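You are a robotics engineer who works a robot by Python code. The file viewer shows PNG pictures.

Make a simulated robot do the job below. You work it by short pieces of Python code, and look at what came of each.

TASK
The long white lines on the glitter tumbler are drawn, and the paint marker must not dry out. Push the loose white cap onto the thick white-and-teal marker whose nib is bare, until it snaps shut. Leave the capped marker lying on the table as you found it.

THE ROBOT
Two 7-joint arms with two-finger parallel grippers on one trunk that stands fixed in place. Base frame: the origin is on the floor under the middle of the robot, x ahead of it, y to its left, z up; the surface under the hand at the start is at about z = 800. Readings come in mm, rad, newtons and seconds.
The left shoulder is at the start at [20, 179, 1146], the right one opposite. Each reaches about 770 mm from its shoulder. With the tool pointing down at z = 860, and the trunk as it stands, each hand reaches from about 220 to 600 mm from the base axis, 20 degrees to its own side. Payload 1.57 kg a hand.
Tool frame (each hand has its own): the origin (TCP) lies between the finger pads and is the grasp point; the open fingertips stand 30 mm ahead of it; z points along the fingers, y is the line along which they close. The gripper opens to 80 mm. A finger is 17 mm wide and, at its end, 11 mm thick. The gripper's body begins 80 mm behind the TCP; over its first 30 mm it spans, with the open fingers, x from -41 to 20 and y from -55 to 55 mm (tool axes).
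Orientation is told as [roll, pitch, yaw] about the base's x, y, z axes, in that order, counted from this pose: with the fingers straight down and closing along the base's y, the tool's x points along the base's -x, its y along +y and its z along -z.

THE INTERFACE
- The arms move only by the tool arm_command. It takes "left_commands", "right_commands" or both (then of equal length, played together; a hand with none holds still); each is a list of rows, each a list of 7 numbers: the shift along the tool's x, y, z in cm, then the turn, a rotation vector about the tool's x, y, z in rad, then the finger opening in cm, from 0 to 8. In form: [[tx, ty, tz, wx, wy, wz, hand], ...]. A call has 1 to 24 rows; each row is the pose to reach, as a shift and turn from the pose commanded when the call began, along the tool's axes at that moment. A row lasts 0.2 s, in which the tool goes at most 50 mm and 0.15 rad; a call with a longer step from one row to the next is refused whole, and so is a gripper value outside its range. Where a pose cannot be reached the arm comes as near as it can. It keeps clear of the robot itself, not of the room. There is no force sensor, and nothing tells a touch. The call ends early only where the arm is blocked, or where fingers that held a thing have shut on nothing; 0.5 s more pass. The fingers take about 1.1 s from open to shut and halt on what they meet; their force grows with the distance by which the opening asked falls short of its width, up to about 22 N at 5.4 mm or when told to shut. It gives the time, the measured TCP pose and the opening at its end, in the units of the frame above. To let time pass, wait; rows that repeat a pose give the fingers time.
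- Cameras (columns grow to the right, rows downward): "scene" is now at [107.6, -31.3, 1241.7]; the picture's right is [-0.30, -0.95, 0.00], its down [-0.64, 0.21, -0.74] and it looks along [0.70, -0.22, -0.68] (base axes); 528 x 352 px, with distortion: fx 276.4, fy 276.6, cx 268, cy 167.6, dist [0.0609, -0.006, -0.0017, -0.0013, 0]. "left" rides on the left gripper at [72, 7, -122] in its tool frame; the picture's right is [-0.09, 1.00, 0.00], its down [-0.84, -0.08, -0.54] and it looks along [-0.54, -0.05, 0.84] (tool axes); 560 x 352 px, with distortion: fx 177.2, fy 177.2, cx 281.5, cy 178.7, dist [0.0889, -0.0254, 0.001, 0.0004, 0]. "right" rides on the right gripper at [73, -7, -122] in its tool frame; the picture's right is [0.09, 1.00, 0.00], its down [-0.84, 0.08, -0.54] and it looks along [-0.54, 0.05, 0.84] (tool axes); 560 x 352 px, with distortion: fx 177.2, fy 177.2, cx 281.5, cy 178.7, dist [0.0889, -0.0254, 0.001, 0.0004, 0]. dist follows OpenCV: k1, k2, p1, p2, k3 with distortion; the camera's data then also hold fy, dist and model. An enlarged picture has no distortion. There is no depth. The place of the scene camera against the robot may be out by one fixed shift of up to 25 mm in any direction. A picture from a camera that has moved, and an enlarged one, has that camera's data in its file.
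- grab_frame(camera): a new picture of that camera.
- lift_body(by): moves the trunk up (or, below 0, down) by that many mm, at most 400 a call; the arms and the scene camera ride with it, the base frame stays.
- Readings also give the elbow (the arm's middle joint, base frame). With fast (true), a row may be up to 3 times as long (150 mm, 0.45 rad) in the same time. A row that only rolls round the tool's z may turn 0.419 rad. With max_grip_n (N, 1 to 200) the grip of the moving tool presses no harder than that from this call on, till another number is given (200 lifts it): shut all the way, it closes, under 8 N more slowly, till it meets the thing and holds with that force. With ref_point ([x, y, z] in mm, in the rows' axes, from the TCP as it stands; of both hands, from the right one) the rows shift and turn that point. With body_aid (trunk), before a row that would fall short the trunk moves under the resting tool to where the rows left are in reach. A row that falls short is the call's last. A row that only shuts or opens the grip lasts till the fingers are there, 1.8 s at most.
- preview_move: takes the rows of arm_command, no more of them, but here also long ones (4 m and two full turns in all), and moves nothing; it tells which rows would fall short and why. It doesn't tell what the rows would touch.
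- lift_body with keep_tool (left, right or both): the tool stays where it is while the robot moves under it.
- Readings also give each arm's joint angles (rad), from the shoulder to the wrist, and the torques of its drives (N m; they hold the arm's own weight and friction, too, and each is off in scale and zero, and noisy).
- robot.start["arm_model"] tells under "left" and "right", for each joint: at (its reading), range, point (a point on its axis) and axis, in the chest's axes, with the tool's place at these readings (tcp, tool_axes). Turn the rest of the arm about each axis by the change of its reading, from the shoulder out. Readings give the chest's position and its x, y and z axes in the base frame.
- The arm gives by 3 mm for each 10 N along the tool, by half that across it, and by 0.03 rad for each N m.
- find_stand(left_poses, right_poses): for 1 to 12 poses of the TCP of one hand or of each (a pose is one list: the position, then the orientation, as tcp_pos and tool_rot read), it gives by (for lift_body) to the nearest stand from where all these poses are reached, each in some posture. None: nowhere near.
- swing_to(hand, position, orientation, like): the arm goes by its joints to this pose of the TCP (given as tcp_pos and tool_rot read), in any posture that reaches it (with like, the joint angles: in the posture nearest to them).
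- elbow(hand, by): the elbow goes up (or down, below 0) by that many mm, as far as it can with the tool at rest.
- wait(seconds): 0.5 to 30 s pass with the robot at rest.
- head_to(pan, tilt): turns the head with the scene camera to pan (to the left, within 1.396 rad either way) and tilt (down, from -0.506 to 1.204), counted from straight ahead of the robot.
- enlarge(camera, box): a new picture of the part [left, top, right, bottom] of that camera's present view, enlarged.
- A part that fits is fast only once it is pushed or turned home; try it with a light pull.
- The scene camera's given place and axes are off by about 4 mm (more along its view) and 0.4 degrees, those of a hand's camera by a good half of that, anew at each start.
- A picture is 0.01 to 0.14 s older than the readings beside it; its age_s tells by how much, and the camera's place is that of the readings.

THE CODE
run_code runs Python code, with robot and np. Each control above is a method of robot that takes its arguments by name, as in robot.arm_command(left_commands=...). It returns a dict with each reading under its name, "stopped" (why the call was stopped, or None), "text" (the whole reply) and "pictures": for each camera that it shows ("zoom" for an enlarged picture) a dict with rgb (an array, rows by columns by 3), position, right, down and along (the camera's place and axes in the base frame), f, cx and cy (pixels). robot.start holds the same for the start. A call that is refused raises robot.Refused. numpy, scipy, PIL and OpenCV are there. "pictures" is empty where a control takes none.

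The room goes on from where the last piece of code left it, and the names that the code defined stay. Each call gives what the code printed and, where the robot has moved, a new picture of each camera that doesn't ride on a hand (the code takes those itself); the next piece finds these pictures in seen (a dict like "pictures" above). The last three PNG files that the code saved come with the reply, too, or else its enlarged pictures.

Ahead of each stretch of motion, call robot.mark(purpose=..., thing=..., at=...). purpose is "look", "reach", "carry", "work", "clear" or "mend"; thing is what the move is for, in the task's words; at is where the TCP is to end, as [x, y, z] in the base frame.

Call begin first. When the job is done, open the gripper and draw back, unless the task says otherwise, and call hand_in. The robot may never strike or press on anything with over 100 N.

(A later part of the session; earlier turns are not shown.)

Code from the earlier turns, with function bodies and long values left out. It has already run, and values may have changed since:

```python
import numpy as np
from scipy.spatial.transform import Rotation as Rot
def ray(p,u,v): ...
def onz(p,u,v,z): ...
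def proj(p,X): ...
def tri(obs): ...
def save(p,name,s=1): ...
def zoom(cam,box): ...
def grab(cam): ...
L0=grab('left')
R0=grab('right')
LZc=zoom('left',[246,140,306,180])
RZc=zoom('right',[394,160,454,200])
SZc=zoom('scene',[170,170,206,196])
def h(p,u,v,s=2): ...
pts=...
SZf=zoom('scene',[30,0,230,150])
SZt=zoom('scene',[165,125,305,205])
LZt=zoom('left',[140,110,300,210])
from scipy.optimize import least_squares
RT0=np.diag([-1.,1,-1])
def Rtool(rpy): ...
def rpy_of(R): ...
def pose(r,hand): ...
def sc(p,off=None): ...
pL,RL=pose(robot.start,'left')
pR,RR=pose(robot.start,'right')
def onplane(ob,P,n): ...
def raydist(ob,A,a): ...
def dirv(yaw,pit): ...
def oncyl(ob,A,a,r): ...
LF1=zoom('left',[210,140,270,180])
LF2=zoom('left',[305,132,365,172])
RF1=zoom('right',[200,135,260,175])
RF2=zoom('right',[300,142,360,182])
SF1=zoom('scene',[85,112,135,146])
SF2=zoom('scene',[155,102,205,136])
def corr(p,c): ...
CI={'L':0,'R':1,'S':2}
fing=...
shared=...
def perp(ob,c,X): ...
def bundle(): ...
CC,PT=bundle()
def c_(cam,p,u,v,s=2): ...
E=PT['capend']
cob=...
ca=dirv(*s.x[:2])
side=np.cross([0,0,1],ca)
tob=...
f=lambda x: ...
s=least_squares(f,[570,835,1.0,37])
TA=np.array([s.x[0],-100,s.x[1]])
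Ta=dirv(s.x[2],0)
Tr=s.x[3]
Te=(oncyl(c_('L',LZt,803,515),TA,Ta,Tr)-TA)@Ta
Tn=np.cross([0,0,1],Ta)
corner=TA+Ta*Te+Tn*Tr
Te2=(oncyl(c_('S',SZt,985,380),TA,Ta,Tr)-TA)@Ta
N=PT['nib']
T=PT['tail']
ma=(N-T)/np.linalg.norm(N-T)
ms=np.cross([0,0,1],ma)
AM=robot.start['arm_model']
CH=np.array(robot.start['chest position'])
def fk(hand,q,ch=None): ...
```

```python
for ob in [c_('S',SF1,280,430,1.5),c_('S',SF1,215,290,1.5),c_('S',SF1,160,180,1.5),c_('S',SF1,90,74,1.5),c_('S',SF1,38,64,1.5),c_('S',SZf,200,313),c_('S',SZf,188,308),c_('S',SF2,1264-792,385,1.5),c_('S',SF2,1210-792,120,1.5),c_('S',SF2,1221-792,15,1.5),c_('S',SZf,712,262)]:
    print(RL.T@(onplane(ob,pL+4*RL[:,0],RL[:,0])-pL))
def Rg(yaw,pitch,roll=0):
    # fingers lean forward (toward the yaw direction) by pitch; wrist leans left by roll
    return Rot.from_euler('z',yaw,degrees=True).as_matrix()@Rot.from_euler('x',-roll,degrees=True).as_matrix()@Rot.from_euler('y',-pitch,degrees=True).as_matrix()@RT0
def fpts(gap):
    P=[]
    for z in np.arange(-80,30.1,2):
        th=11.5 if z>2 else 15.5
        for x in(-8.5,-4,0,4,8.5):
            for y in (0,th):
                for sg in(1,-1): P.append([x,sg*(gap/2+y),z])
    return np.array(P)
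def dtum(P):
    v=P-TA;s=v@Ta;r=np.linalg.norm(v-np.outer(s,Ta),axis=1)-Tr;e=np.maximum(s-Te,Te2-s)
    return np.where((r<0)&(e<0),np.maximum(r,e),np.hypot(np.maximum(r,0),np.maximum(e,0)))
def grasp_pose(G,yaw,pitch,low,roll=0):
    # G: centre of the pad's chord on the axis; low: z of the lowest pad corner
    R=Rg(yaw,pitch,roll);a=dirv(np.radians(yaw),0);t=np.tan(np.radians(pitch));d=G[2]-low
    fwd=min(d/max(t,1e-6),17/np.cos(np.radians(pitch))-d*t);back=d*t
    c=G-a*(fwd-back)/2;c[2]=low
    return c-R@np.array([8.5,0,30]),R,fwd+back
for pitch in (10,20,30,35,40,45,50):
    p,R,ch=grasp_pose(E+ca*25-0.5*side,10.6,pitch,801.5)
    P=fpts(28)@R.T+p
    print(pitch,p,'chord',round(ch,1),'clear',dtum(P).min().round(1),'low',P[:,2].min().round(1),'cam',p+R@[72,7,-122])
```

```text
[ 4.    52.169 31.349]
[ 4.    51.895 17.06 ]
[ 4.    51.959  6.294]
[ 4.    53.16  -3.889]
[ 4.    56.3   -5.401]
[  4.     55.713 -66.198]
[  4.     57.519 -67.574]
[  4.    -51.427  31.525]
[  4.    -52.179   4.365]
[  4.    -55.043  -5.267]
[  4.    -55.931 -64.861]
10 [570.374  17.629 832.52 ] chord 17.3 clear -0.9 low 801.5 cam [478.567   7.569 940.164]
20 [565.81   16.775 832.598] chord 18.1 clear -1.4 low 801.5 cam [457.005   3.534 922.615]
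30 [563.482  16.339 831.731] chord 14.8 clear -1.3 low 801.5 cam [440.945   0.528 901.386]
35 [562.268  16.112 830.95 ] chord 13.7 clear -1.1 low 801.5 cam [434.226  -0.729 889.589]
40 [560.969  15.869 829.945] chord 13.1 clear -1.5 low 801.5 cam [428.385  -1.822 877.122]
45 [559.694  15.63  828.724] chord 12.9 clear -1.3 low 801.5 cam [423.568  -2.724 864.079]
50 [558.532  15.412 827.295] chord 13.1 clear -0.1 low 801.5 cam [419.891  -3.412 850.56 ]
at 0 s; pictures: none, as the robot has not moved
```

```python
def fpts(gap):
    P=[]
    for z in np.arange(-80,30.1,1):
        th=12.2 if z>-3 else 16.2
        for x,k in((-8.5,.7),(-5,1),(0,1),(5,1),(8.5,.7)):
            for y in (0,th*k):
                for sg in(1,-1): P.append([x,sg*(gap/2+y),z])
    return np.array(P)
for s_ in (12,15,18,21):
    out=[]
    for pitch in (15,20,25,30,35,40):
        p,R,ch=grasp_pose(E+ca*s_+0.5*side,10.6,pitch,801.5)
        out.append(dtum(fpts(27)@R.T+p).min().round(1))
    print(s_,out)
def row(p0,R0,p,R,g): return [*(R0.T@(p-p0)/10),*Rot.from_matrix(R0.T@R).as_rotvec(),g/10]
def rows_of(p0,R0,L): return [[float(v) for v in row(p0,R0,*x)] for x in L]
myaw=np.degrees(np.arctan2(ma[1],ma[0]));print(myaw)
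gL,gRL,_=grasp_pose(E+ca*16+0.5*side,10.6,25,801.5)
gR,gRR,_=grasp_pose(T+ma*62,myaw,20,801.5)
print(gL,gR)
for th,M in [(40,[420,-20,910]),(50,[420,-20,910]),(60,[420,-20,910]),(75,[420,-20,910]),(90,[420,-60,910]),(50,[400,-100,900])]:
    M=np.array(M,float);a=dirv(np.radians(th),0)
    Rl=Rg(th-180,25);Rr=Rg(th,20)
    pl=M-Rl@(gRL.T@(E+ca*41.5-gL));pr=M-Rr@(gRR.T@(T+ma*96-gR))
    Ls=[(gL-70*gRL[:,2],gRL,30),(gL,gRL,30),(gL-80*gRL[:,2],gRL,30),(pl+a*45,Rl,18),(pl,Rl,18)]
    Rs=[(gR-70*gRR[:,2],gRR,30),(gR,gRR,30),(gR+[0,0,60],gRR,30),(pr,Rr,18),(pr,Rr,18)]
    r=robot.preview_move(left_commands=rows_of(pL,RL,Ls),right_commands=rows_of(pR,RR,Rs))
    print(th,M,r['text'])
```

```text
12 [np.float64(5.3), np.float64(7.2), np.float64(7.0), np.float64(6.8), np.float64(6.7), np.float64(6.6)]
15 [np.float64(3.0), np.float64(5.1), np.float64(5.1), np.float64(5.1), np.float64(5.2), np.float64(5.2)]
18 [np.float64(0.7), np.float64(2.8), np.float64(3.6), np.float64(3.7), np.float64(3.9), np.float64(4.2)]
21 [np.float64(-0.7), np.float64(0.5), np.float64(1.6), np.float64(2.7), np.float64(3.1), np.float64(3.4)]
-32.97865995119806
[555.858  15.925 832.281] [ 483.728 -289.709  832.598]
40 [420. -20. 910.] every row is in reach
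50 [420. -20. 910.] every row is in reach
60 [420. -20. 910.] every row is in reach
75 [420. -20. 910.] right hand would fall short: row 4, 5 (row 4: joint 7 at its end (1 is at the shoulder); short by 47.0 mm and 0.367 rad; another posture of the arm reaches the last pose; with body_aid the robot looks for a place from which the rows are in reach)
90 [420. -60. 910.] right hand would fall short: row 4, 5 (row 4: joint 7 at its end (1 is at the shoulder); short by 76.0 mm and 0.82 rad; another posture of the arm reaches the last pose; with body_aid the robot looks for a place from which the rows are in reach)
50 [ 400. -100.  900.] every row is in reach
at 0 s; pictures: scene
```

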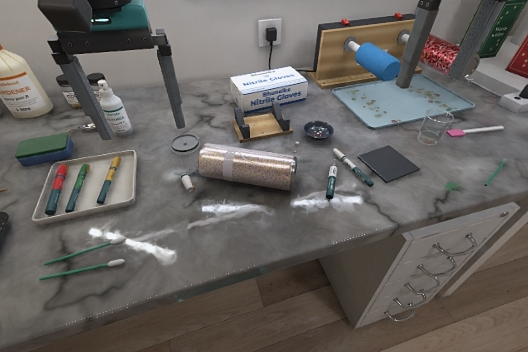

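```python
from scipy.spatial.transform import Slerp
CMD={'left':[pL.copy(),RL.copy(),80.],'right':[pR.copy(),RR.copy(),80.]}
def ease(t): return t*t*(3-2*t)
def path(start,end,n,ctrl=(),gwin=(0,1),rwin=(0,1),e=ease):
    p0,R0,g0=start;p1,R1,g1=end;out=[]
    rv=Rot.from_matrix(R1@R0.T).as_rotvec()
    for i in range(1,n+1):
        t=i/n;s=e(t);P=[np.array(x,float) for x in (p0,*ctrl,p1)]
        while len(P)>1: P=[a*(1-s)+b*s for a,b in zip(P[:-1],P[1:])]
        sr=e(np.clip((t-rwin[0])/(rwin[1]-rwin[0]),0,1));sg=np.clip((t-gwin[0])/(gwin[1]-gwin[0]),0,1)
        out.append((P[0],Rot.from_rotvec(rv*sr).as_matrix()@R0,g0+(g1-g0)*sg))
    return out
def kw_of(left,right):
    kw={}
    if left: kw['left_commands']=rows_of(*CMD['left'][:2],left)
    if right: kw['right_commands']=rows_of(*CMD['right'][:2],right)
    return kw
def report(r):
    print('t',r['t'],'stopped',r['stopped'])
    for hd in('left','right'):
        p,R=pose(r,hd)
        print(hd,p,'err',p-CMD[hd][0],Rot.from_matrix(R@CMD[hd][1].T).as_rotvec(),'gap',r[hd+'_finger_gap'],'\n  q',r[hd+'_joint angles'],'\n  tau',r[hd+'_joint torques'],'elbow',r[hd+'_elbow'])
    print('chest',r['chest position'])
def go(left=None,right=None,**k):
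    global last
    r=robot.arm_command(**kw_of(left,right),**k);last=r
    if left: CMD['left']=list(left[-1])
    if right: CMD['right']=list(right[-1])
    report(r)
    if r['stopped']: print(r['text'])
    return r
gL,gRL,_=grasp_pose(E+ca*16+0.5*side,10.6,25,801.5)
preL=gL-38*gRL[:,2]+1.5*side;preR=gR-35*gRR[:,2]
PL=path(CMD['left'],(preL,gRL,27),11,ctrl=[preL-70*gRL[:,2]+10*side],gwin=(0,.7),rwin=(0,.9))
PR=path(CMD['right'],(preR,gRR,34),11,ctrl=[preR-80*gRR[:,2]],gwin=(0,.7),rwin=(0,.9))
print([dtum(fpts(g)@R.T+p).min().round(1) for p,R,g in PL])
pv=robot.preview_move(**kw_of(PL,PR));print(pv['text'])
if 'every row' in pv['text']:
    robot.mark(purpose='reach',thing='loose white cap (left hand) and thick white-and-teal marker (right hand)',at=[float(v) for v in gL])
    r1=go(PL,PR)
    L1=grab('left');R1=grab('right')
    u,v=proj(corr(L1,CC['L']),E+ca*20)[0];LZ1=zoom('left',[u-64,v-40,u+64,v+40])
    u,v=proj(corr(R1,CC['R']),T+ma*55)[0];RZ1=zoom('right',[u-120,v-75,u+120,v+75])
    save(LZ1,'a.png',2);save(RZ1,'b.png',2)
```

```text
[np.float64(187.3), np.float64(171.2), np.float64(147.8), np.float64(120.8), np.float64(93.2), np.float64(67.7), np.float64(46.6), np.float64(30.5), np.float64(18.9), np.float64(12.7), np.float64(10.8)]
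every row is in reach
t 2.6 stopped None
left [539.6  14.5 865.8] err [-0.197  0.057 -0.921] [0.002 0.002 0.003] gap 27.3 
  q [1.351, 0.239, -1.543, 1.316, 0.948, -1.377, 1.326] 
  tau [14.07, -0.12, 5.53, 0.23, -0.33, 0.07, -0.13] elbow [304.0, 221.3, 1085.8]
right [ 473.8 -282.   864.8] err [ 0.114  1.193 -0.687] [-0.001  0.005  0.003] gap 33.6 
  q [1.374, 0.977, -1.587, 1.726, -2.054, 1.344, -1.742] 
  tau [11.4, 2.15, 4.47, 1.17, -0.34, -0.04, 0.0] elbow [202.5, -403.2, 1110.9]
chest [-0.0, -0.1, 1145.6]
at 3 s; pictures: scene, a.png, b.png
```

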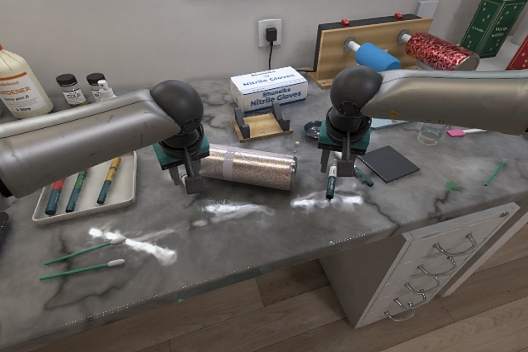

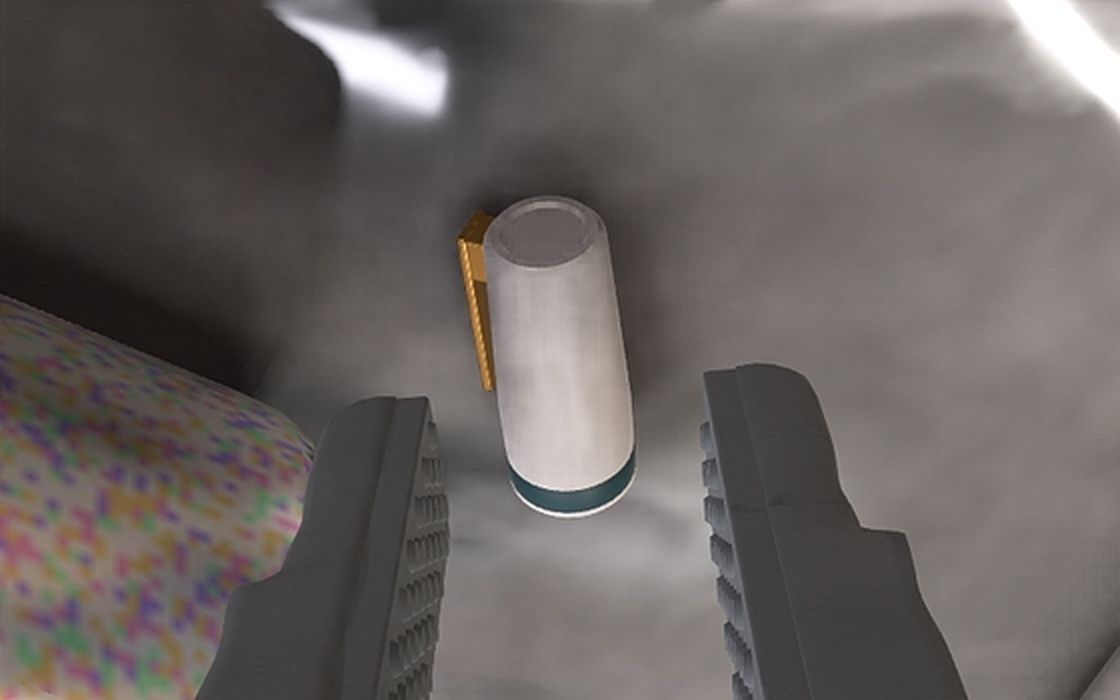

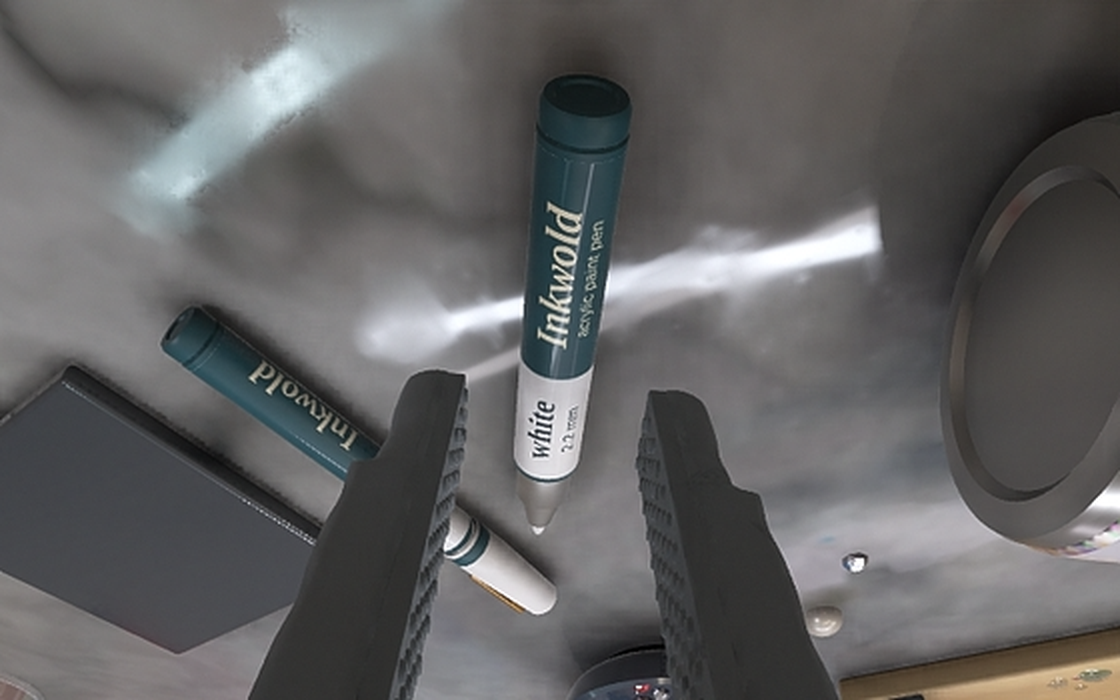

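```python
shared['capend'].append(('L',h(LZ1,545,231)));shared['cliptip'].append(('L',h(LZ1,488,388)));shared['cliproot'].append(('L',h(LZ1,462,238)))
shared['nib'].append(('R',h(RZ1,539,534)));shared['tail'].append(('R',h(RZ1,586,94)));shared['ball'].append(('R',h(RZ1,854,561)));shared['pearl'].append(('R',h(RZ1,823,621)));shared['ocliptip'].append(('R',h(RZ1,471,573)))
fing+=[('L',h(LZ1,427,397),pose(r1,'left'),27.2,1,-1),('L',h(LZ1,704,371),pose(r1,'left'),27.2,1,1),('R',h(RZ1,465,374),pose(r1,'right'),33.8,1,-1),('R',h(RZ1,649,390),pose(r1,'right'),33.8,1,1)]
CC,PT=bundle()
E=PT['capend']
cob=[c_('L',LZc,461,230),c_('L',LZc,570,195),c_('L',LZc,527,461),c_('L',LZc,652,423),c_('L',LZc,503,385),c_('L',LZc,622,340),
     c_('S',SZc,343,255),c_('S',SZc,552,172),c_('S',SZc,495,555),c_('S',SZc,668,475),c_('R',RZc,597,452),c_('R',RZc,657,240),
     c_('L',LZ1,484,250),c_('L',LZ1,609,238),c_('L',LZ1,508,463),c_('L',LZ1,636,446),c_('L',LZ1,497,395),c_('L',LZ1,629,380)]
def f(x):
    a=dirv(x[0],x[1]);r=[]
    for o in cob:
        d,s=raydist(o,E,a); r.append(abs(d)-(x[2]+x[3]*s))
    return r
s=least_squares(f,[0.17,0,7,0.04]);print(s.x,np.degrees(s.x[:2]),s.fun)
ca=dirv(*s.x[:2])
for o in cob[-6:]: print(np.array(raydist(o,E,ca)))
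print([abs(raydist(o,TA,Ta)[0])-Tr for o in (c_('L',LZ1,10,298),c_('L',LZ1,260,404))],(oncyl(c_('L',LZ1,312,443),TA,Ta,Tr)-TA)@Ta,Te)
N=PT['nib'];T=PT['tail'];ma=(N-T)/np.linalg.norm(N-T)
for u,v in [(520,371),(592,368),(536,130),(629,138)]: print(np.array(raydist(c_('R',RZ1,u,v),T,ma)))
```

```text
cost 263.417904845844 fing [ 8.144  1.048 29.75 ]
[[ -1.585  -0.457  -1.634  -0.007  -0.001   0.004]
 [  1.09    0.997  -0.341   0.001  -0.001   0.002]
 [-12.381  -3.212  -4.584   0.      0.002  -0.001]]
nib [ 544.444 -329.245  808.347] [0.786 0.585 0.842]
tail [ 439.289 -260.74   808.167] [0.588 0.419 0.941]
capend [550.908  14.365 806.879] [1.006 0.34  1.146]
cliptip [578.851   9.434 806.522] [1.077 0.339 1.095]
cliproot [554.401   4.963 804.94 ] [1.003 0.328 1.129]
ocliptip [ 553.329 -358.105  808.721] [0.795 0.651 0.831]
line [ 516.573 -136.287  867.753] [1.006 0.721 1.335]
ball [ 608.107 -252.36   800.776] [1.132 0.589 1.013]
pearl [ 636.944 -269.772  802.15 ] [1.233 0.659 1.01 ]
lid [711.989   8.864 810.482] [3.223 0.541 2.915]
[0.184 0.045 7.317 0.043] [10.552  2.552] [-0.133  0.116  0.018 -0.205  0.259 -0.103 -0.044 -0.052 -0.024 -0.15
 -0.081 -0.168 -0.127  0.25  -0.248  0.102  0.233  0.358]
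[7.266 1.765]
[-7.668  2.33 ]
[ 8.775 39.45 ]
[-9.114 39.208]
[ 8.674 26.003]
[-8.812 26.29 ]
[np.float64(-1.6616974347505078), np.float64(-2.2325146196064978)] 80.46418162902197 82.5732145864054
[ 8.335 64.007]
[-8.041 60.624]
[8.285 7.031]
[-8.303  6.399]
at 3 s; pictures: none, as the robot has not moved
```

```python
for cam,ob,(p,R),g,sx,sy in fing:
    print(cam,g,sx,sy,R.T@perp(ob,CC[cam],p+R@np.array([sx*8.14,sy*(g/2+1.05),29.75])))
for k in shared: print(k,[(cam,round(float(np.linalg.norm(perp(ob,CC[cam],PT[k]))),2)) for cam,ob in shared[k]])
for P_,r,hd in ((L0,robot.start,'left'),(LF1,robot.start,'left'),(L1,r1,'left'),(LZ1,r1,'left'),(R0,robot.start,'right'),(R1,r1,'right'),(RZ1,r1,'right')):
    p,R=pose(r,hd);print(hd,R.T@(P_['position']-p),R.T@P_['right'],R.T@P_['along'])
g=robot.grab_frame(camera='left');print(g['text']);print(g.keys())
print(L1['position'],g['pictures']['left']['position'],R1['position'],grab('right')['position'])
```

```text
L 79.8 1 -1 [-0.589 -0.22  -0.322]
L 79.8 -1 -1 [-0.334 -0.267 -0.263]
L 79.8 1 1 [-0.708 -0.144 -0.272]
L 79.8 -1 1 [-0.114 -0.442  0.04 ]
R 80 1 -1 [-0.045 -0.602 -0.162]
R 80 -1 -1 [ 0.228 -0.658 -0.034]
R 80 1 1 [-0.056 -0.777  0.212]
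R 80 -1 1 [ 0.184 -0.686  0.307]
S 79.8 1 1 [0.049 0.097 0.03 ]
S 79.8 -1 1 [0.138 0.092 0.181]
S 79.8 1 -1 [-0.071  0.008 -0.11 ]
L 27.2 1 -1 [0.876 0.52  0.448]
L 27.2 1 1 [0.824 0.574 0.323]
R 33.8 1 -1 [-0.269  1.231 -0.008]
R 33.8 1 1 [-0.078  1.431 -0.244]
nib [('R', 0.38), ('L', 0.14), ('S', 0.63), ('R', 0.35)]
tail [('R', 0.33), ('L', 0.21), ('S', 0.03), ('R', 0.16)]
capend [('L', 0.16), ('R', 0.17), ('S', 0.07), ('L', 0.37)]
cliptip [('L', 0.18), ('R', 0.12), ('S', 0.24), ('L', 0.41)]
cliproot [('L', 0.39), ('R', 0.17), ('S', 0.15), ('L', 0.27)]
ocliptip [('R', 0.5), ('L', 0.61), ('S', 0.13), ('R', 0.21)]
line [('L', 0.03), ('S', 0.03)]
ball [('L', 0.27), ('S', 0.58), ('R', 0.35)]
pearl [('L', 0.1), ('S', 0.24), ('R', 0.16)]
lid [('L', 0.05), ('S', 0.05)]
left [  73.008    7.727 -121.   ] [-0.09   0.996 -0.   ] [-0.539 -0.049  0.841]
left [  73.008    7.727 -121.   ] [-0.09   0.996 -0.   ] [-0.539 -0.049  0.841]
left [  71.852    7.233 -122.906] [-0.093  0.996  0.   ] [-0.538 -0.05   0.841]
left [  71.852    7.233 -122.906] [-0.093  0.996  0.   ] [-0.538 -0.05   0.841]
right [  73.622   -5.443 -121.516] [ 0.092  0.996 -0.001] [-0.542  0.051  0.839]
right [  73.718   -7.095 -121.781] [0.092 0.996 0.001] [-0.541  0.049  0.84 ]
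right [  73.718   -7.095 -121.781] [0.092 0.996 0.001] [-0.541  0.049  0.84 ]
taken
dict_keys(['stopped', 'text', 'taken', 'pictures'])
[423.4  -0.5 947. ] [423.4  -0.5 947. ] [ 377.2 -227.8  954.5] [ 377.2 -227.8  954.5]
at 3 s; pictures: none, as the robot has not moved
```

```python
def Bof(p):
    B=np.array([p['right'],p['down'],p['along']]).T; return Rot.from_matrix(B).as_matrix()
MOUNT={'L':(np.array([72.3,7.3,-122.]),Rot.from_matrix([RL.T@Bof(L0),pose(r1,'left')[1].T@Bof(L1)]).mean().as_matrix()),
       'R':(np.array([73.3,-6.8,-121.8]),Rot.from_matrix([RR.T@Bof(R0),pose(r1,'right')[1].T@Bof(R1)]).mean().as_matrix())}
def tool_from(cam,p):
    t,Bm=MOUNT[cam];R=Bof(p)@Bm.T;return np.array(p['position'])-R@t,R
fing=[(cam,ob,tool_from(cam,ob[0]) if cam!='S' else tool_from('L',L0),g,sx,sy) for cam,ob,_,g,sx,sy in fing]
CC,PT=bundle()
for cam,P0,P1,hd,p0,R0_ in(('L',L0,L1,'left',pL,RL),('R',R0,R1,'right',pR,RR)):
    print(hd,'start',tool_from(cam,P0)[0]-p0,'now',tool_from(cam,P1)[0]-CMD[hd][0],Rot.from_matrix(tool_from(cam,P1)[1]@CMD[hd][1].T).as_rotvec())
E=PT['capend']
cob=[c_('L',LZc,461,230),c_('L',LZc,570,195),c_('L',LZc,527,461),c_('L',LZc,652,423),c_('L',LZc,503,385),c_('L',LZc,622,340),
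     c_('S',SZc,343,255),c_('S',SZc,552,172),c_('S',SZc,495,555),c_('S',SZc,668,475),c_('R',RZc,597,452),c_('R',RZc,657,240),
     c_('L',LZ1,484,250),c_('L',LZ1,609,238),c_('L',LZ1,508,463),c_('L',LZ1,636,446),c_('L',LZ1,497,395),c_('L',LZ1,629,380)]
s=least_squares(f,[0.17,0,7,0.04]);print(s.x,np.degrees(s.x[:2]),s.fun)
ca=dirv(*s.x[:2])
N=PT['nib'];T=PT['tail'];ma=(N-T)/np.linalg.norm(N-T)
for u,v in [(520,371),(592,368),(536,130),(629,138)]: print(np.array(raydist(c_('R',RZ1,u,v),T,ma)))
```

```text
cost 22.844303613470853 fing [ 8.325  0.916 29.683]
[[ -1.209  -0.892  -0.492  -0.006  -0.002   0.002]
 [  1.67    0.32    0.146  -0.001   0.001   0.   ]
 [-12.976  -1.916  -3.378   0.002   0.002  -0.002]]
nib [ 544.237 -327.942  808.515] [0.787 0.584 0.842]
tail [ 439.268 -259.839  808.262] [0.589 0.419 0.941]
capend [549.66   14.648 807.694] [1.003 0.339 1.146]
cliptip [577.473   9.793 807.292] [1.074 0.338 1.095]
cliproot [553.168   5.318 805.739] [1.001 0.327 1.129]
ocliptip [ 553.169 -356.722  808.883] [0.797 0.65  0.83 ]
line [ 516.253 -135.503  867.56 ] [1.004 0.719 1.331]
ball [ 607.635 -251.252  800.865] [1.131 0.587 1.01 ]
pearl [ 636.355 -268.531  802.308] [1.231 0.656 1.007]
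lid [709.508   9.407 811.612] [3.196 0.539 2.892]
left start [-0.643  0.534 -0.968] now [-0.184 -0.12   0.033] [0.003 0.002 0.002]
right start [-0.281  1.482 -0.256] now [-0.462  1.063 -0.888] [-0.002  0.006  0.003]
[0.185 0.051 7.275 0.043] [10.584  2.92 ] [-0.179  0.151 -0.084 -0.083  0.174 -0.014  0.093 -0.117  0.062 -0.208
 -0.002 -0.047 -0.003  0.009 -0.129 -0.104  0.347  0.136]
[ 8.305 63.919]
[-7.981 60.532]
[8.294 7.225]
[-8.198  6.584]
at 3 s; pictures: none, as the robot has not moved
```

```python
CMD['left'][0]=CMD['left'][0]+[-0.35,0.1,-0.35];CMD['right'][0]=CMD['right'][0]+[-0.4,1.2,-0.7]
CMD['left'][1]=Rot.from_rotvec([.002,.001,.001]).as_matrix()@CMD['left'][1]
CMD['right'][1]=Rot.from_rotvec([-.001,.003,.002]).as_matrix()@CMD['right'][1]
myaw=np.degrees(np.arctan2(ma[1],ma[0]))
gL,gRL,_=grasp_pose(E+ca*16.5+0.3*side,10.6,25,801.7)
gR,gRR,_=grasp_pose(T+ma*61,myaw,20,801.7)
print(gL,gR,dtum(fpts(27)@gRL.T+gL).min())
robot.mark(purpose='reach',thing='loose white cap (left hand) and thick white-and-teal marker (right hand)',at=[float(v) for v in gL])
r2=go(path(CMD['left'],(gL,gRL,27),5),path(CMD['right'],(gR,gRR,34),5))
def both():
    Lp=grab('left');Rp=grab('right')
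    for cam,P,hd in(('L',Lp,'left'),('R',Rp,'right')):
        p,R=tool_from(cam,P);print(hd,'cam-based',p,'err',p-CMD[hd][0],Rot.from_matrix(R@CMD[hd][1].T).as_rotvec())
    return Lp,Rp
def zat(cam,P,X,w):
    u,v=proj(corr(P,CC[cam]),X)[0];H,W=P['rgb'].shape[:2];hh=w*H/W
    u=np.clip(u,w,W-w);v=np.clip(v,hh,H-hh)
    return zoom({'L':'left','R':'right','S':'scene'}[cam],[u-w,v-hh,u+w,v+hh])
L2,R2=both()
LZ2=zat('L',L2,E+ca*20,56);RZ2=zat('R',R2,T+ma*45,140)
save(LZ2,'a.png',2);save(RZ2,'b.png',2)
```

```text
[555.276  15.999 832.481] [ 482.988 -288.204  832.798] 4.923584845185825
t 4.1 stopped None
left [556.1  15.4 833.2] err [ 0.824 -0.599  0.719] [ 0.001 -0.005  0.001] gap 27.3 
  q [1.293, 0.192, -1.555, 1.169, 0.911, -1.279, 1.272] 
  tau [14.11, -0.35, 5.26, 0.53, -0.4, -0.01, -0.1] elbow [296.2, 204.9, 1068.0]
right [ 483.2 -288.2  833.6] err [0.212 0.004 0.802] [ 0.003 -0.003 -0.002] gap 33.6 
  q [1.316, 0.946, -1.602, 1.635, -2.091, 1.258, -1.756] 
  tau [11.48, 2.82, 4.46, 1.13, -0.38, -0.14, 0.0] elbow [208.0, -396.9, 1098.8]
chest [-0.0, -0.1, 1145.6]
left cam-based [556.499  15.851 831.778] err [ 1.224 -0.147 -0.704] [ 0.002 -0.005  0.001]
right cam-based [ 483.694 -288.036  834.517] err [0.707 0.168 1.719] [ 0.004 -0.003 -0.003]
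at 4 s; pictures: scene, a.png, b.png
```

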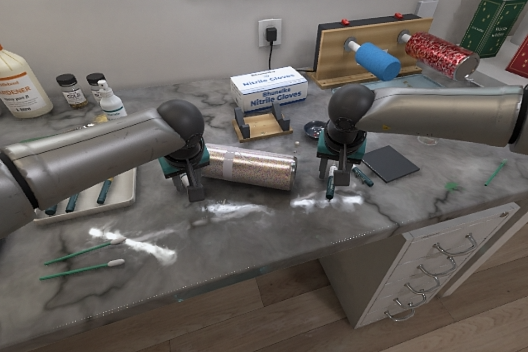

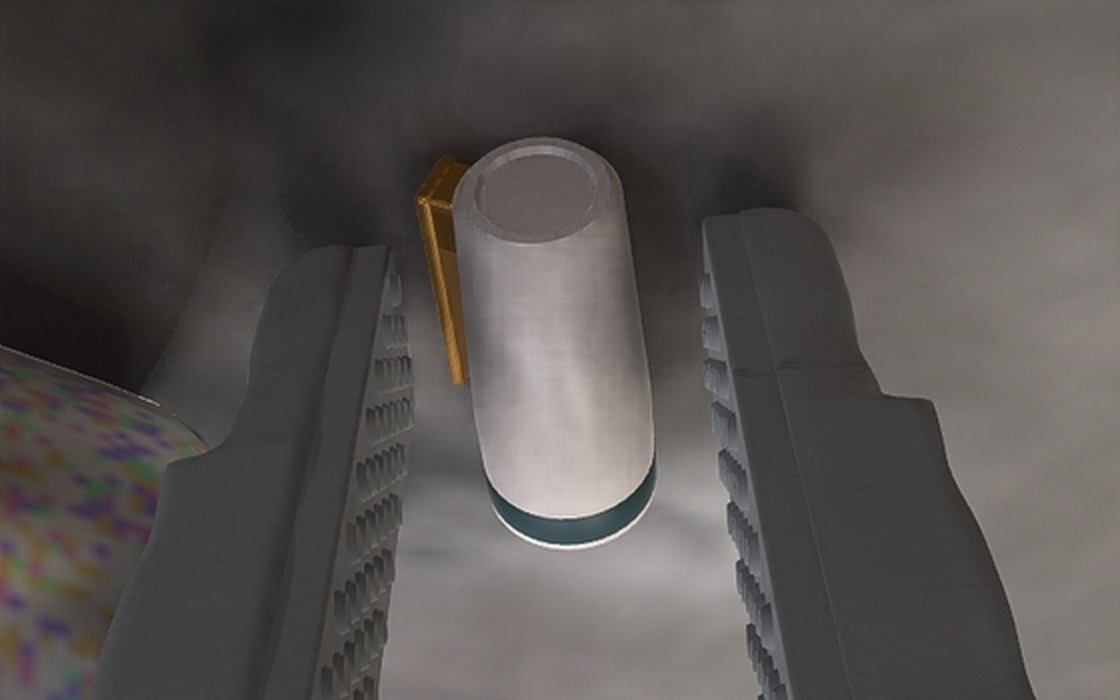

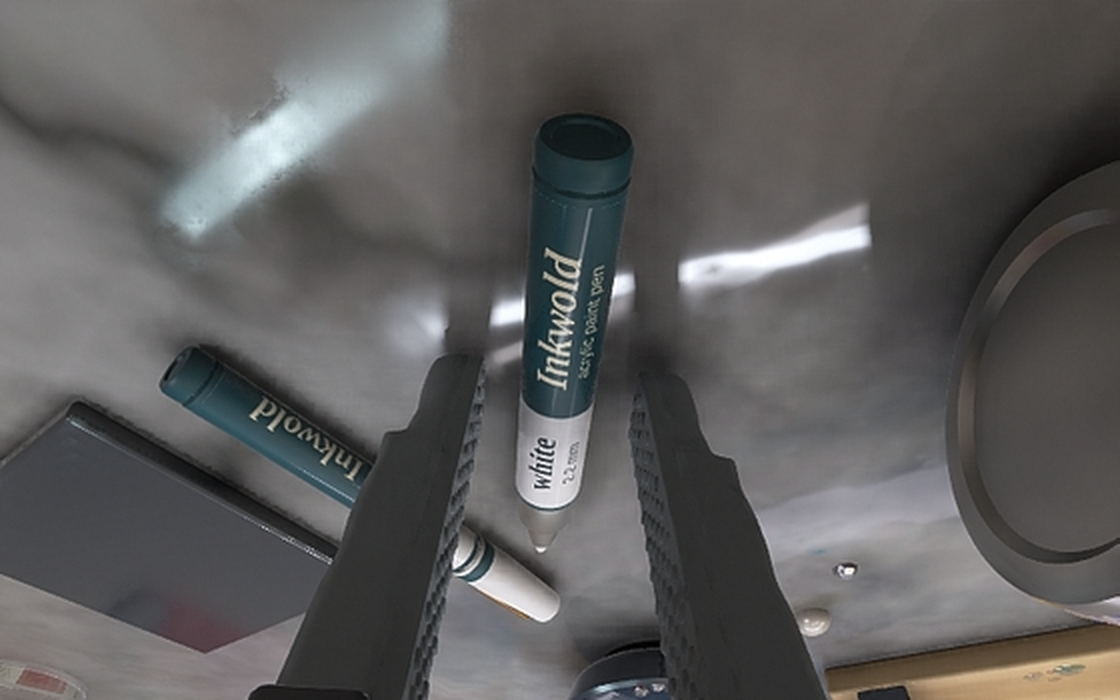

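```python
print(perp(h(LZ2,537,190),CC['L'],E),perp(h(LZ2,458,382),CC['L'],PT['cliptip']),perp(h(RZ2,584,136),CC['R'],T),perp(h(RZ2,541,552),CC['R'],N))
robot.mark(purpose='reach',thing='loose white cap (left hand) and thick white-and-teal marker (right hand)',at=[float(v) for v in gL])
gL2=gL-0.5*side;gR2=gR+[0,0,-1.3]
r3=go([(gL2,gRL,0)]*3,[(gR2,gRR,0)]*3)
L3,R3=both()
LZ3=zat('L',L3,E+ca*20,56);RZ3=zat('R',R3,T+ma*45,100)
save(LZ3,'a.png',2);save(RZ3,'b.png',2)
```

```text
[0.107 0.05  0.121] [0.195 0.164 0.276] [-0.518  0.266 -0.296] [-0.622  0.1   -0.935]
t 4.8 stopped None
left [556.4  16.5 833.8] err [1.032 0.992 1.319] [-0.    -0.005 -0.   ] gap 15.1 
  q [1.295, 0.192, -1.555, 1.173, 0.911, -1.281, 1.274] 
  tau [13.12, -0.15, 4.3, 0.2, -0.35, 0.04, -0.1] elbow [296.2, 204.9, 1068.0]
right [ 483.9 -288.2  832.6] err [0.912 0.004 1.102] [ 0.005 -0.004 -0.004] gap 15.3 
  q [1.312, 0.946, -1.602, 1.634, -2.093, 1.253, -1.756] 
  tau [10.69, 3.44, 4.15, 0.81, -0.2, 0.12, -0.04] elbow [208.0, -396.9, 1098.8]
chest [-0.1, -0.1, 1145.6]
left cam-based [556.156  15.981 833.401] err [0.788 0.473 0.919] [-0.001 -0.005  0.002]
right cam-based [ 483.701 -287.537  833.624] err [0.713 0.666 2.127] [ 0.004 -0.003 -0.002]
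at 5 s; pictures: scene, a.png, b.png
```

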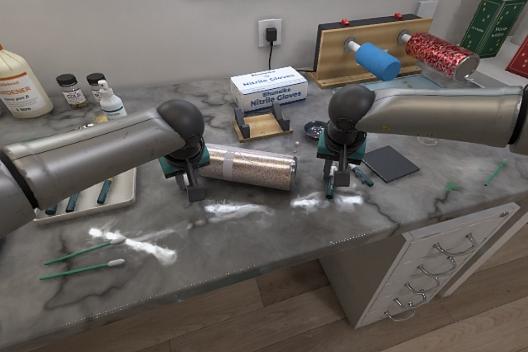

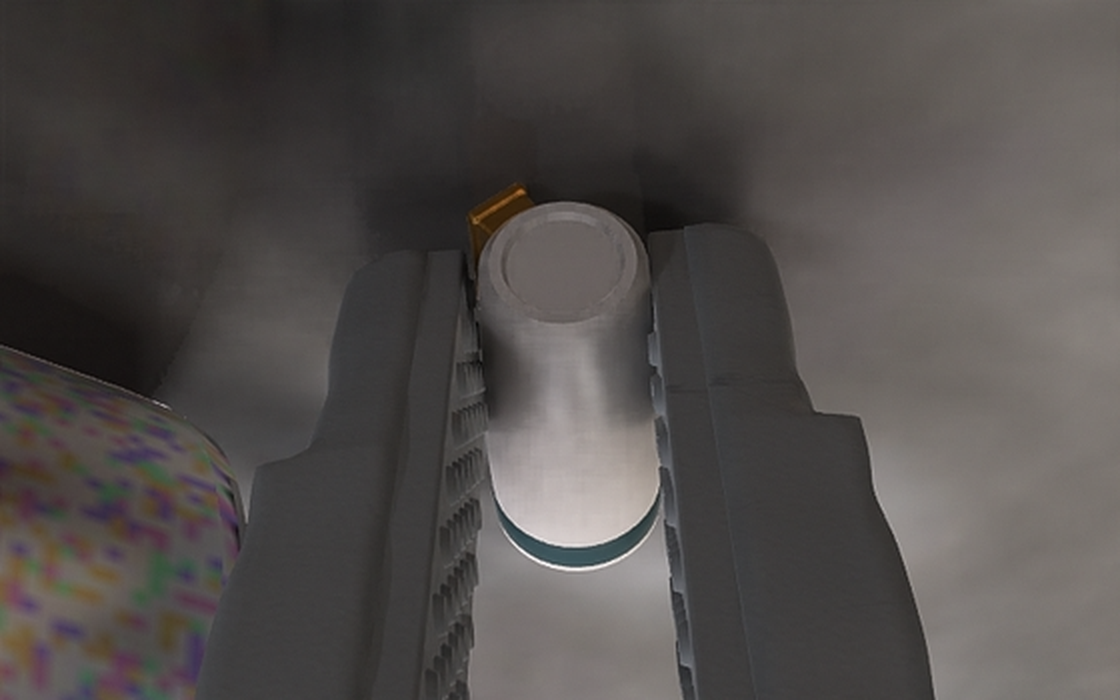

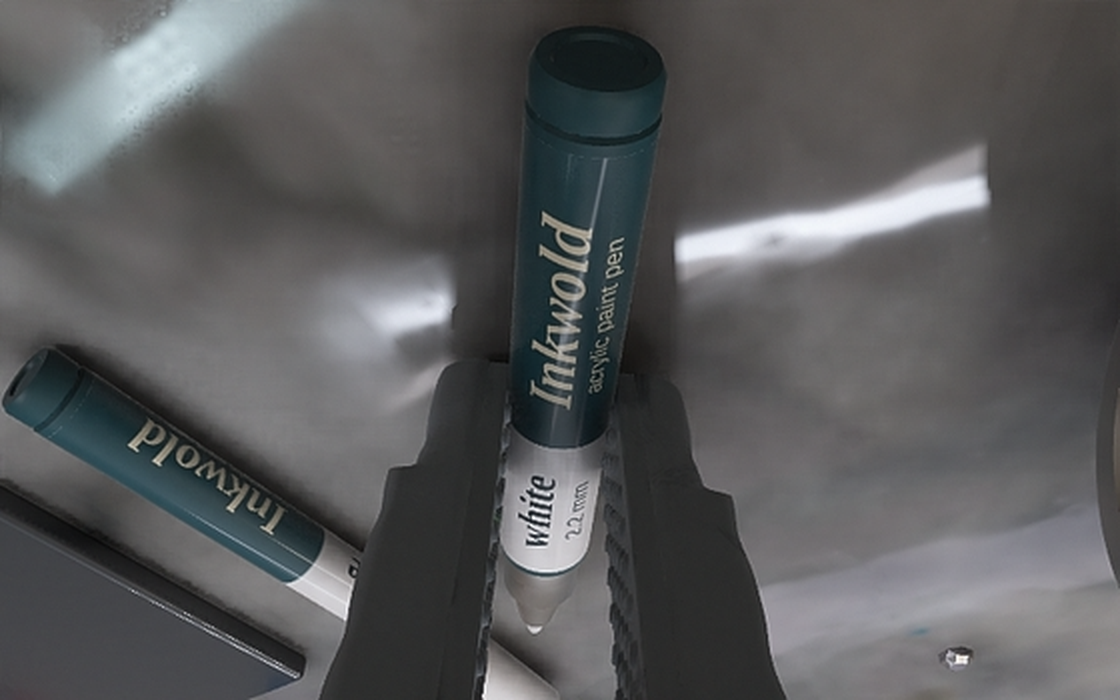

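```python
p3L,R3L=tool_from('L',L3);p3R,R3R=tool_from('R',R3)
placeCMD=[CMD['right'][0].copy(),CMD['right'][1].copy()]
mouth_t=R3L.T@(E+ca*41.3+[0,0,2.5]-p3L); sh_t=R3R.T@(T+ma*95.5-p3R)
th=52;M=np.array([425,-45,895.]);a=dirv(np.radians(th),0)
Rl=Rg(th-180,25);Rr=Rg(th,20)
pl=M+42*a-Rl@mouth_t;pr=M-Rr@sh_t
def trap(t,k=0.18):
    v=1/(1-k)
    return v*t*t/(2*k) if t<k else (1-v*(1-t)**2/(2*k) if t>1-k else v*(t-k/2))
PL=path(CMD['left'],(pl,Rl,0),24,ctrl=[gL-100*gRL[:,2]+8*side,pl+[10,15,10]],rwin=(.13,1),e=trap)
PR=path(CMD['right'],(pr,Rr,0),24,ctrl=[gR+[-5,0,125],pr+[0,-70,15]],rwin=(.13,1),e=trap)
capP=np.array([R3L.T@(E+ca*s-p3L) for s in range(0,43,6)]);mkP=np.array([R3R.T@(T+ma*s-p3R) for s in range(0,127,6)])
print([min(dtum(fpts(16)@R.T+p).min(),dtum(capP@R.T+p).min()-9).round(0) for p,R,g in PL])
print([min(dtum(fpts(16)@R.T+p).min(),dtum(mkP@R.T+p).min()-9).round(0) for p,R,g in PR])
print(max(Rot.from_matrix(b[1]@a_[1].T).magnitude() for a_,b in zip(PL[:-1],PL[1:])))
pv=robot.preview_move(**kw_of(PL,PR));print(pv['text'])
if 'every row' in pv['text']:
    robot.mark(purpose='carry',thing='white cap and thick marker, brought face to face',at=[float(v) for v in pl])
    r4=go(PL,PR)
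    L4,R4=both();S4=grab('scene')
    LZ4=zat('L',L4,M+a*30,80);RZ4=zat('R',R4,M+a*25,48);SZ4=zat('S',S4,M+a*20,48)
    save(LZ4,'a.png',2);save(RZ4,'b.png',2);save(SZ4,'c.png',2)
```

```text
[np.float64(9.0), np.float64(10.0), np.float64(11.0), np.float64(12.0), np.float64(18.0), np.float64(21.0), np.float64(22.0), np.float64(26.0), np.float64(31.0), np.float64(37.0), np.float64(44.0), np.float64(50.0), np.float64(56.0), np.float64(63.0), np.float64(69.0), np.float64(75.0), np.float64(80.0), np.float64(85.0), np.float64(87.0), np.float64(89.0), np.float64(90.0), np.float64(91.0), np.float64(91.0), np.float64(91.0)]
[np.float64(53.0), np.float64(53.0), np.float64(53.0), np.float64(52.0), np.float64(50.0), np.float64(50.0), np.float64(44.0), np.float64(39.0), np.float64(36.0), np.float64(31.0), np.float64(24.0), np.float64(23.0), np.float64(25.0), np.float64(29.0), np.float64(35.0), np.float64(44.0), np.float64(54.0), np.float64(65.0), np.float64(76.0), np.float64(87.0), np.float64(97.0), np.float64(103.0), np.float64(106.0), np.float64(106.0)]
0.14128506350248515
every row is in reach
t 10.0 stopped None
left [472.5  15.4 915.8] err [ 0.247  0.207 -0.452] [-0.004  0.006  0.005] gap 15.1 
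  q [1.396, 0.295, -1.365, 1.009, 1.789, -1.593, -1.522] 
  tau [15.42, -0.66, 4.86, -0.34, 0.31, -0.05, -0.12] elbow [301.1, 238.4, 1099.8]
right [399.8 -78.9 920.5] err [ 2.124 -0.508  0.307] [0.007 0.002 0.   ] gap 15.3 
  q [1.471, 0.843, -1.552, 2.053, -1.763, 1.215, -2.819] 
  tau [11.08, 0.52, 4.75, 0.32, -0.03, -0.38, -0.07] elbow [233.8, -379.6, 1126.6]
chest [0.1, -0.2, 1145.3]
left cam-based [471.85   15.409 915.506] err [-0.404  0.216 -0.746] [-0.007  0.006  0.003]
right cam-based [398.434 -77.141 920.044] err [ 0.758  1.251 -0.149] [ 0.002  0.001 -0.001]
at 10 s; pictures: scene, a.png, b.png, c.png
```

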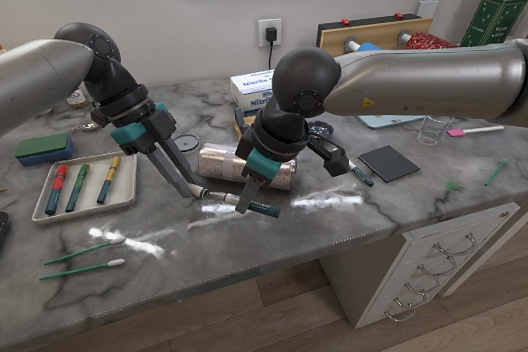

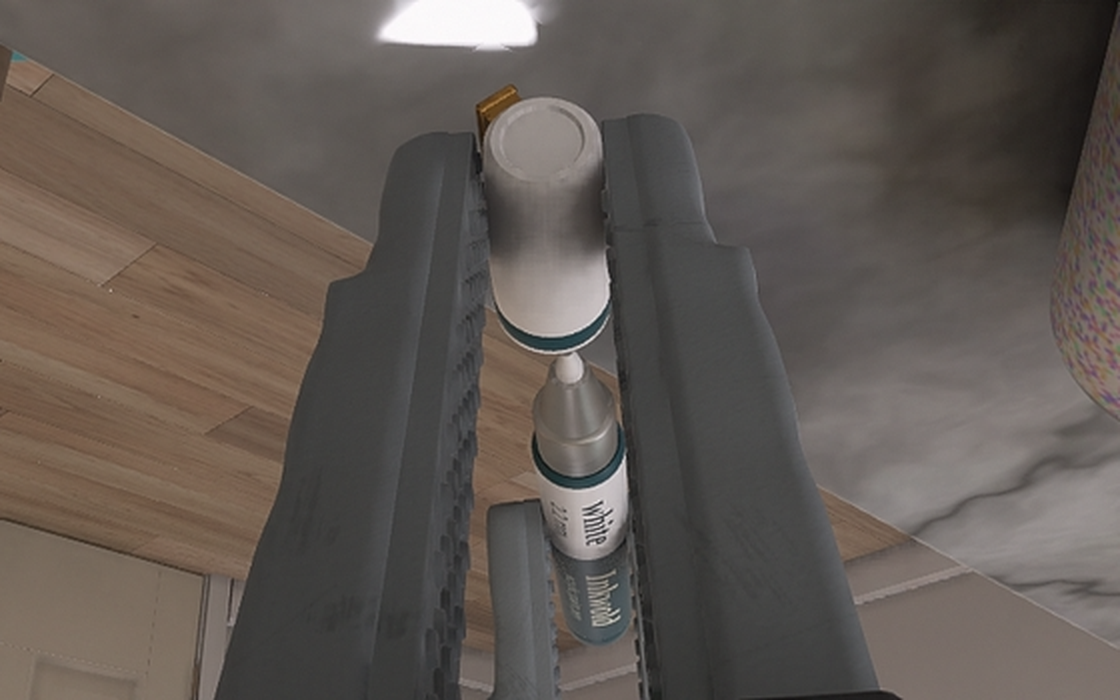

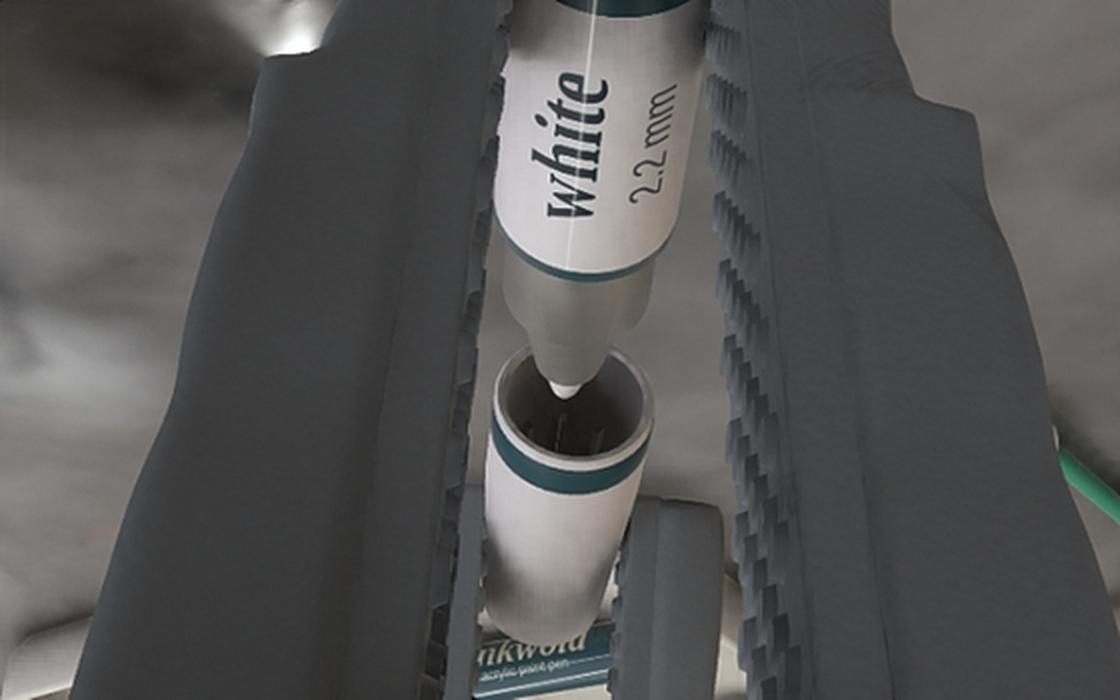

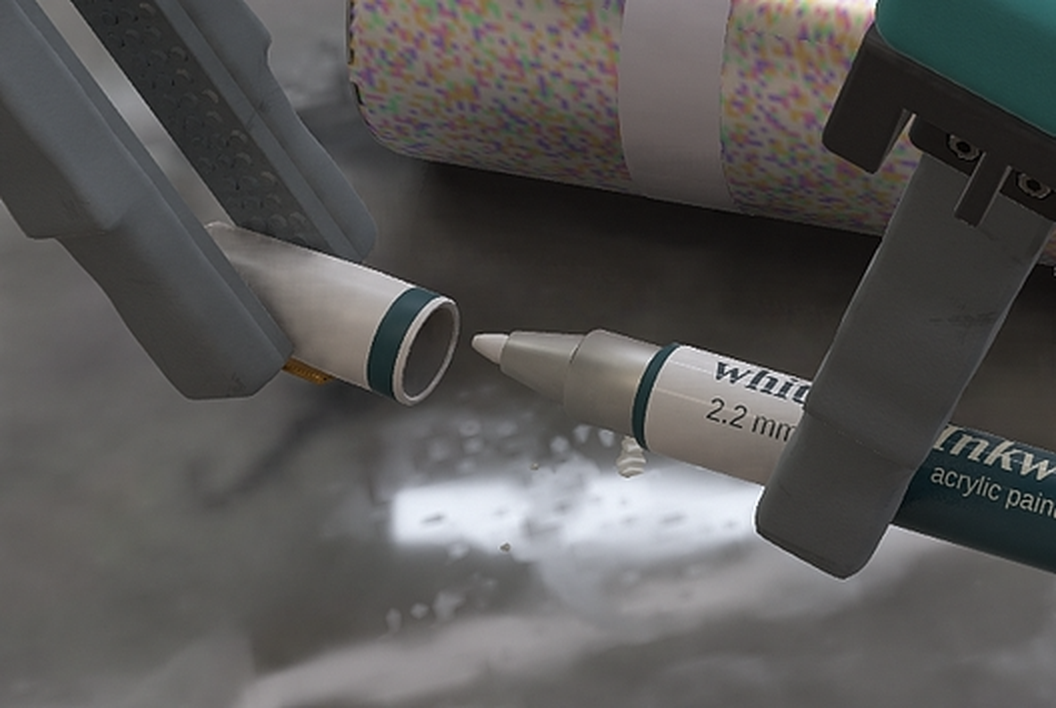

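```python
LZ5=zat('L',L4,M+a*36,60);RZ5=zat('R',R4,M-a*28,120);SZ5=zat('S',S4,M-a*8,54)
save(LZ5,'a.png',2.5);save(RZ5,'b.png',2.5);save(SZ5,'c.png',2.5)
```

```text
at 10 s; pictures: a.png, b.png, c.png
```

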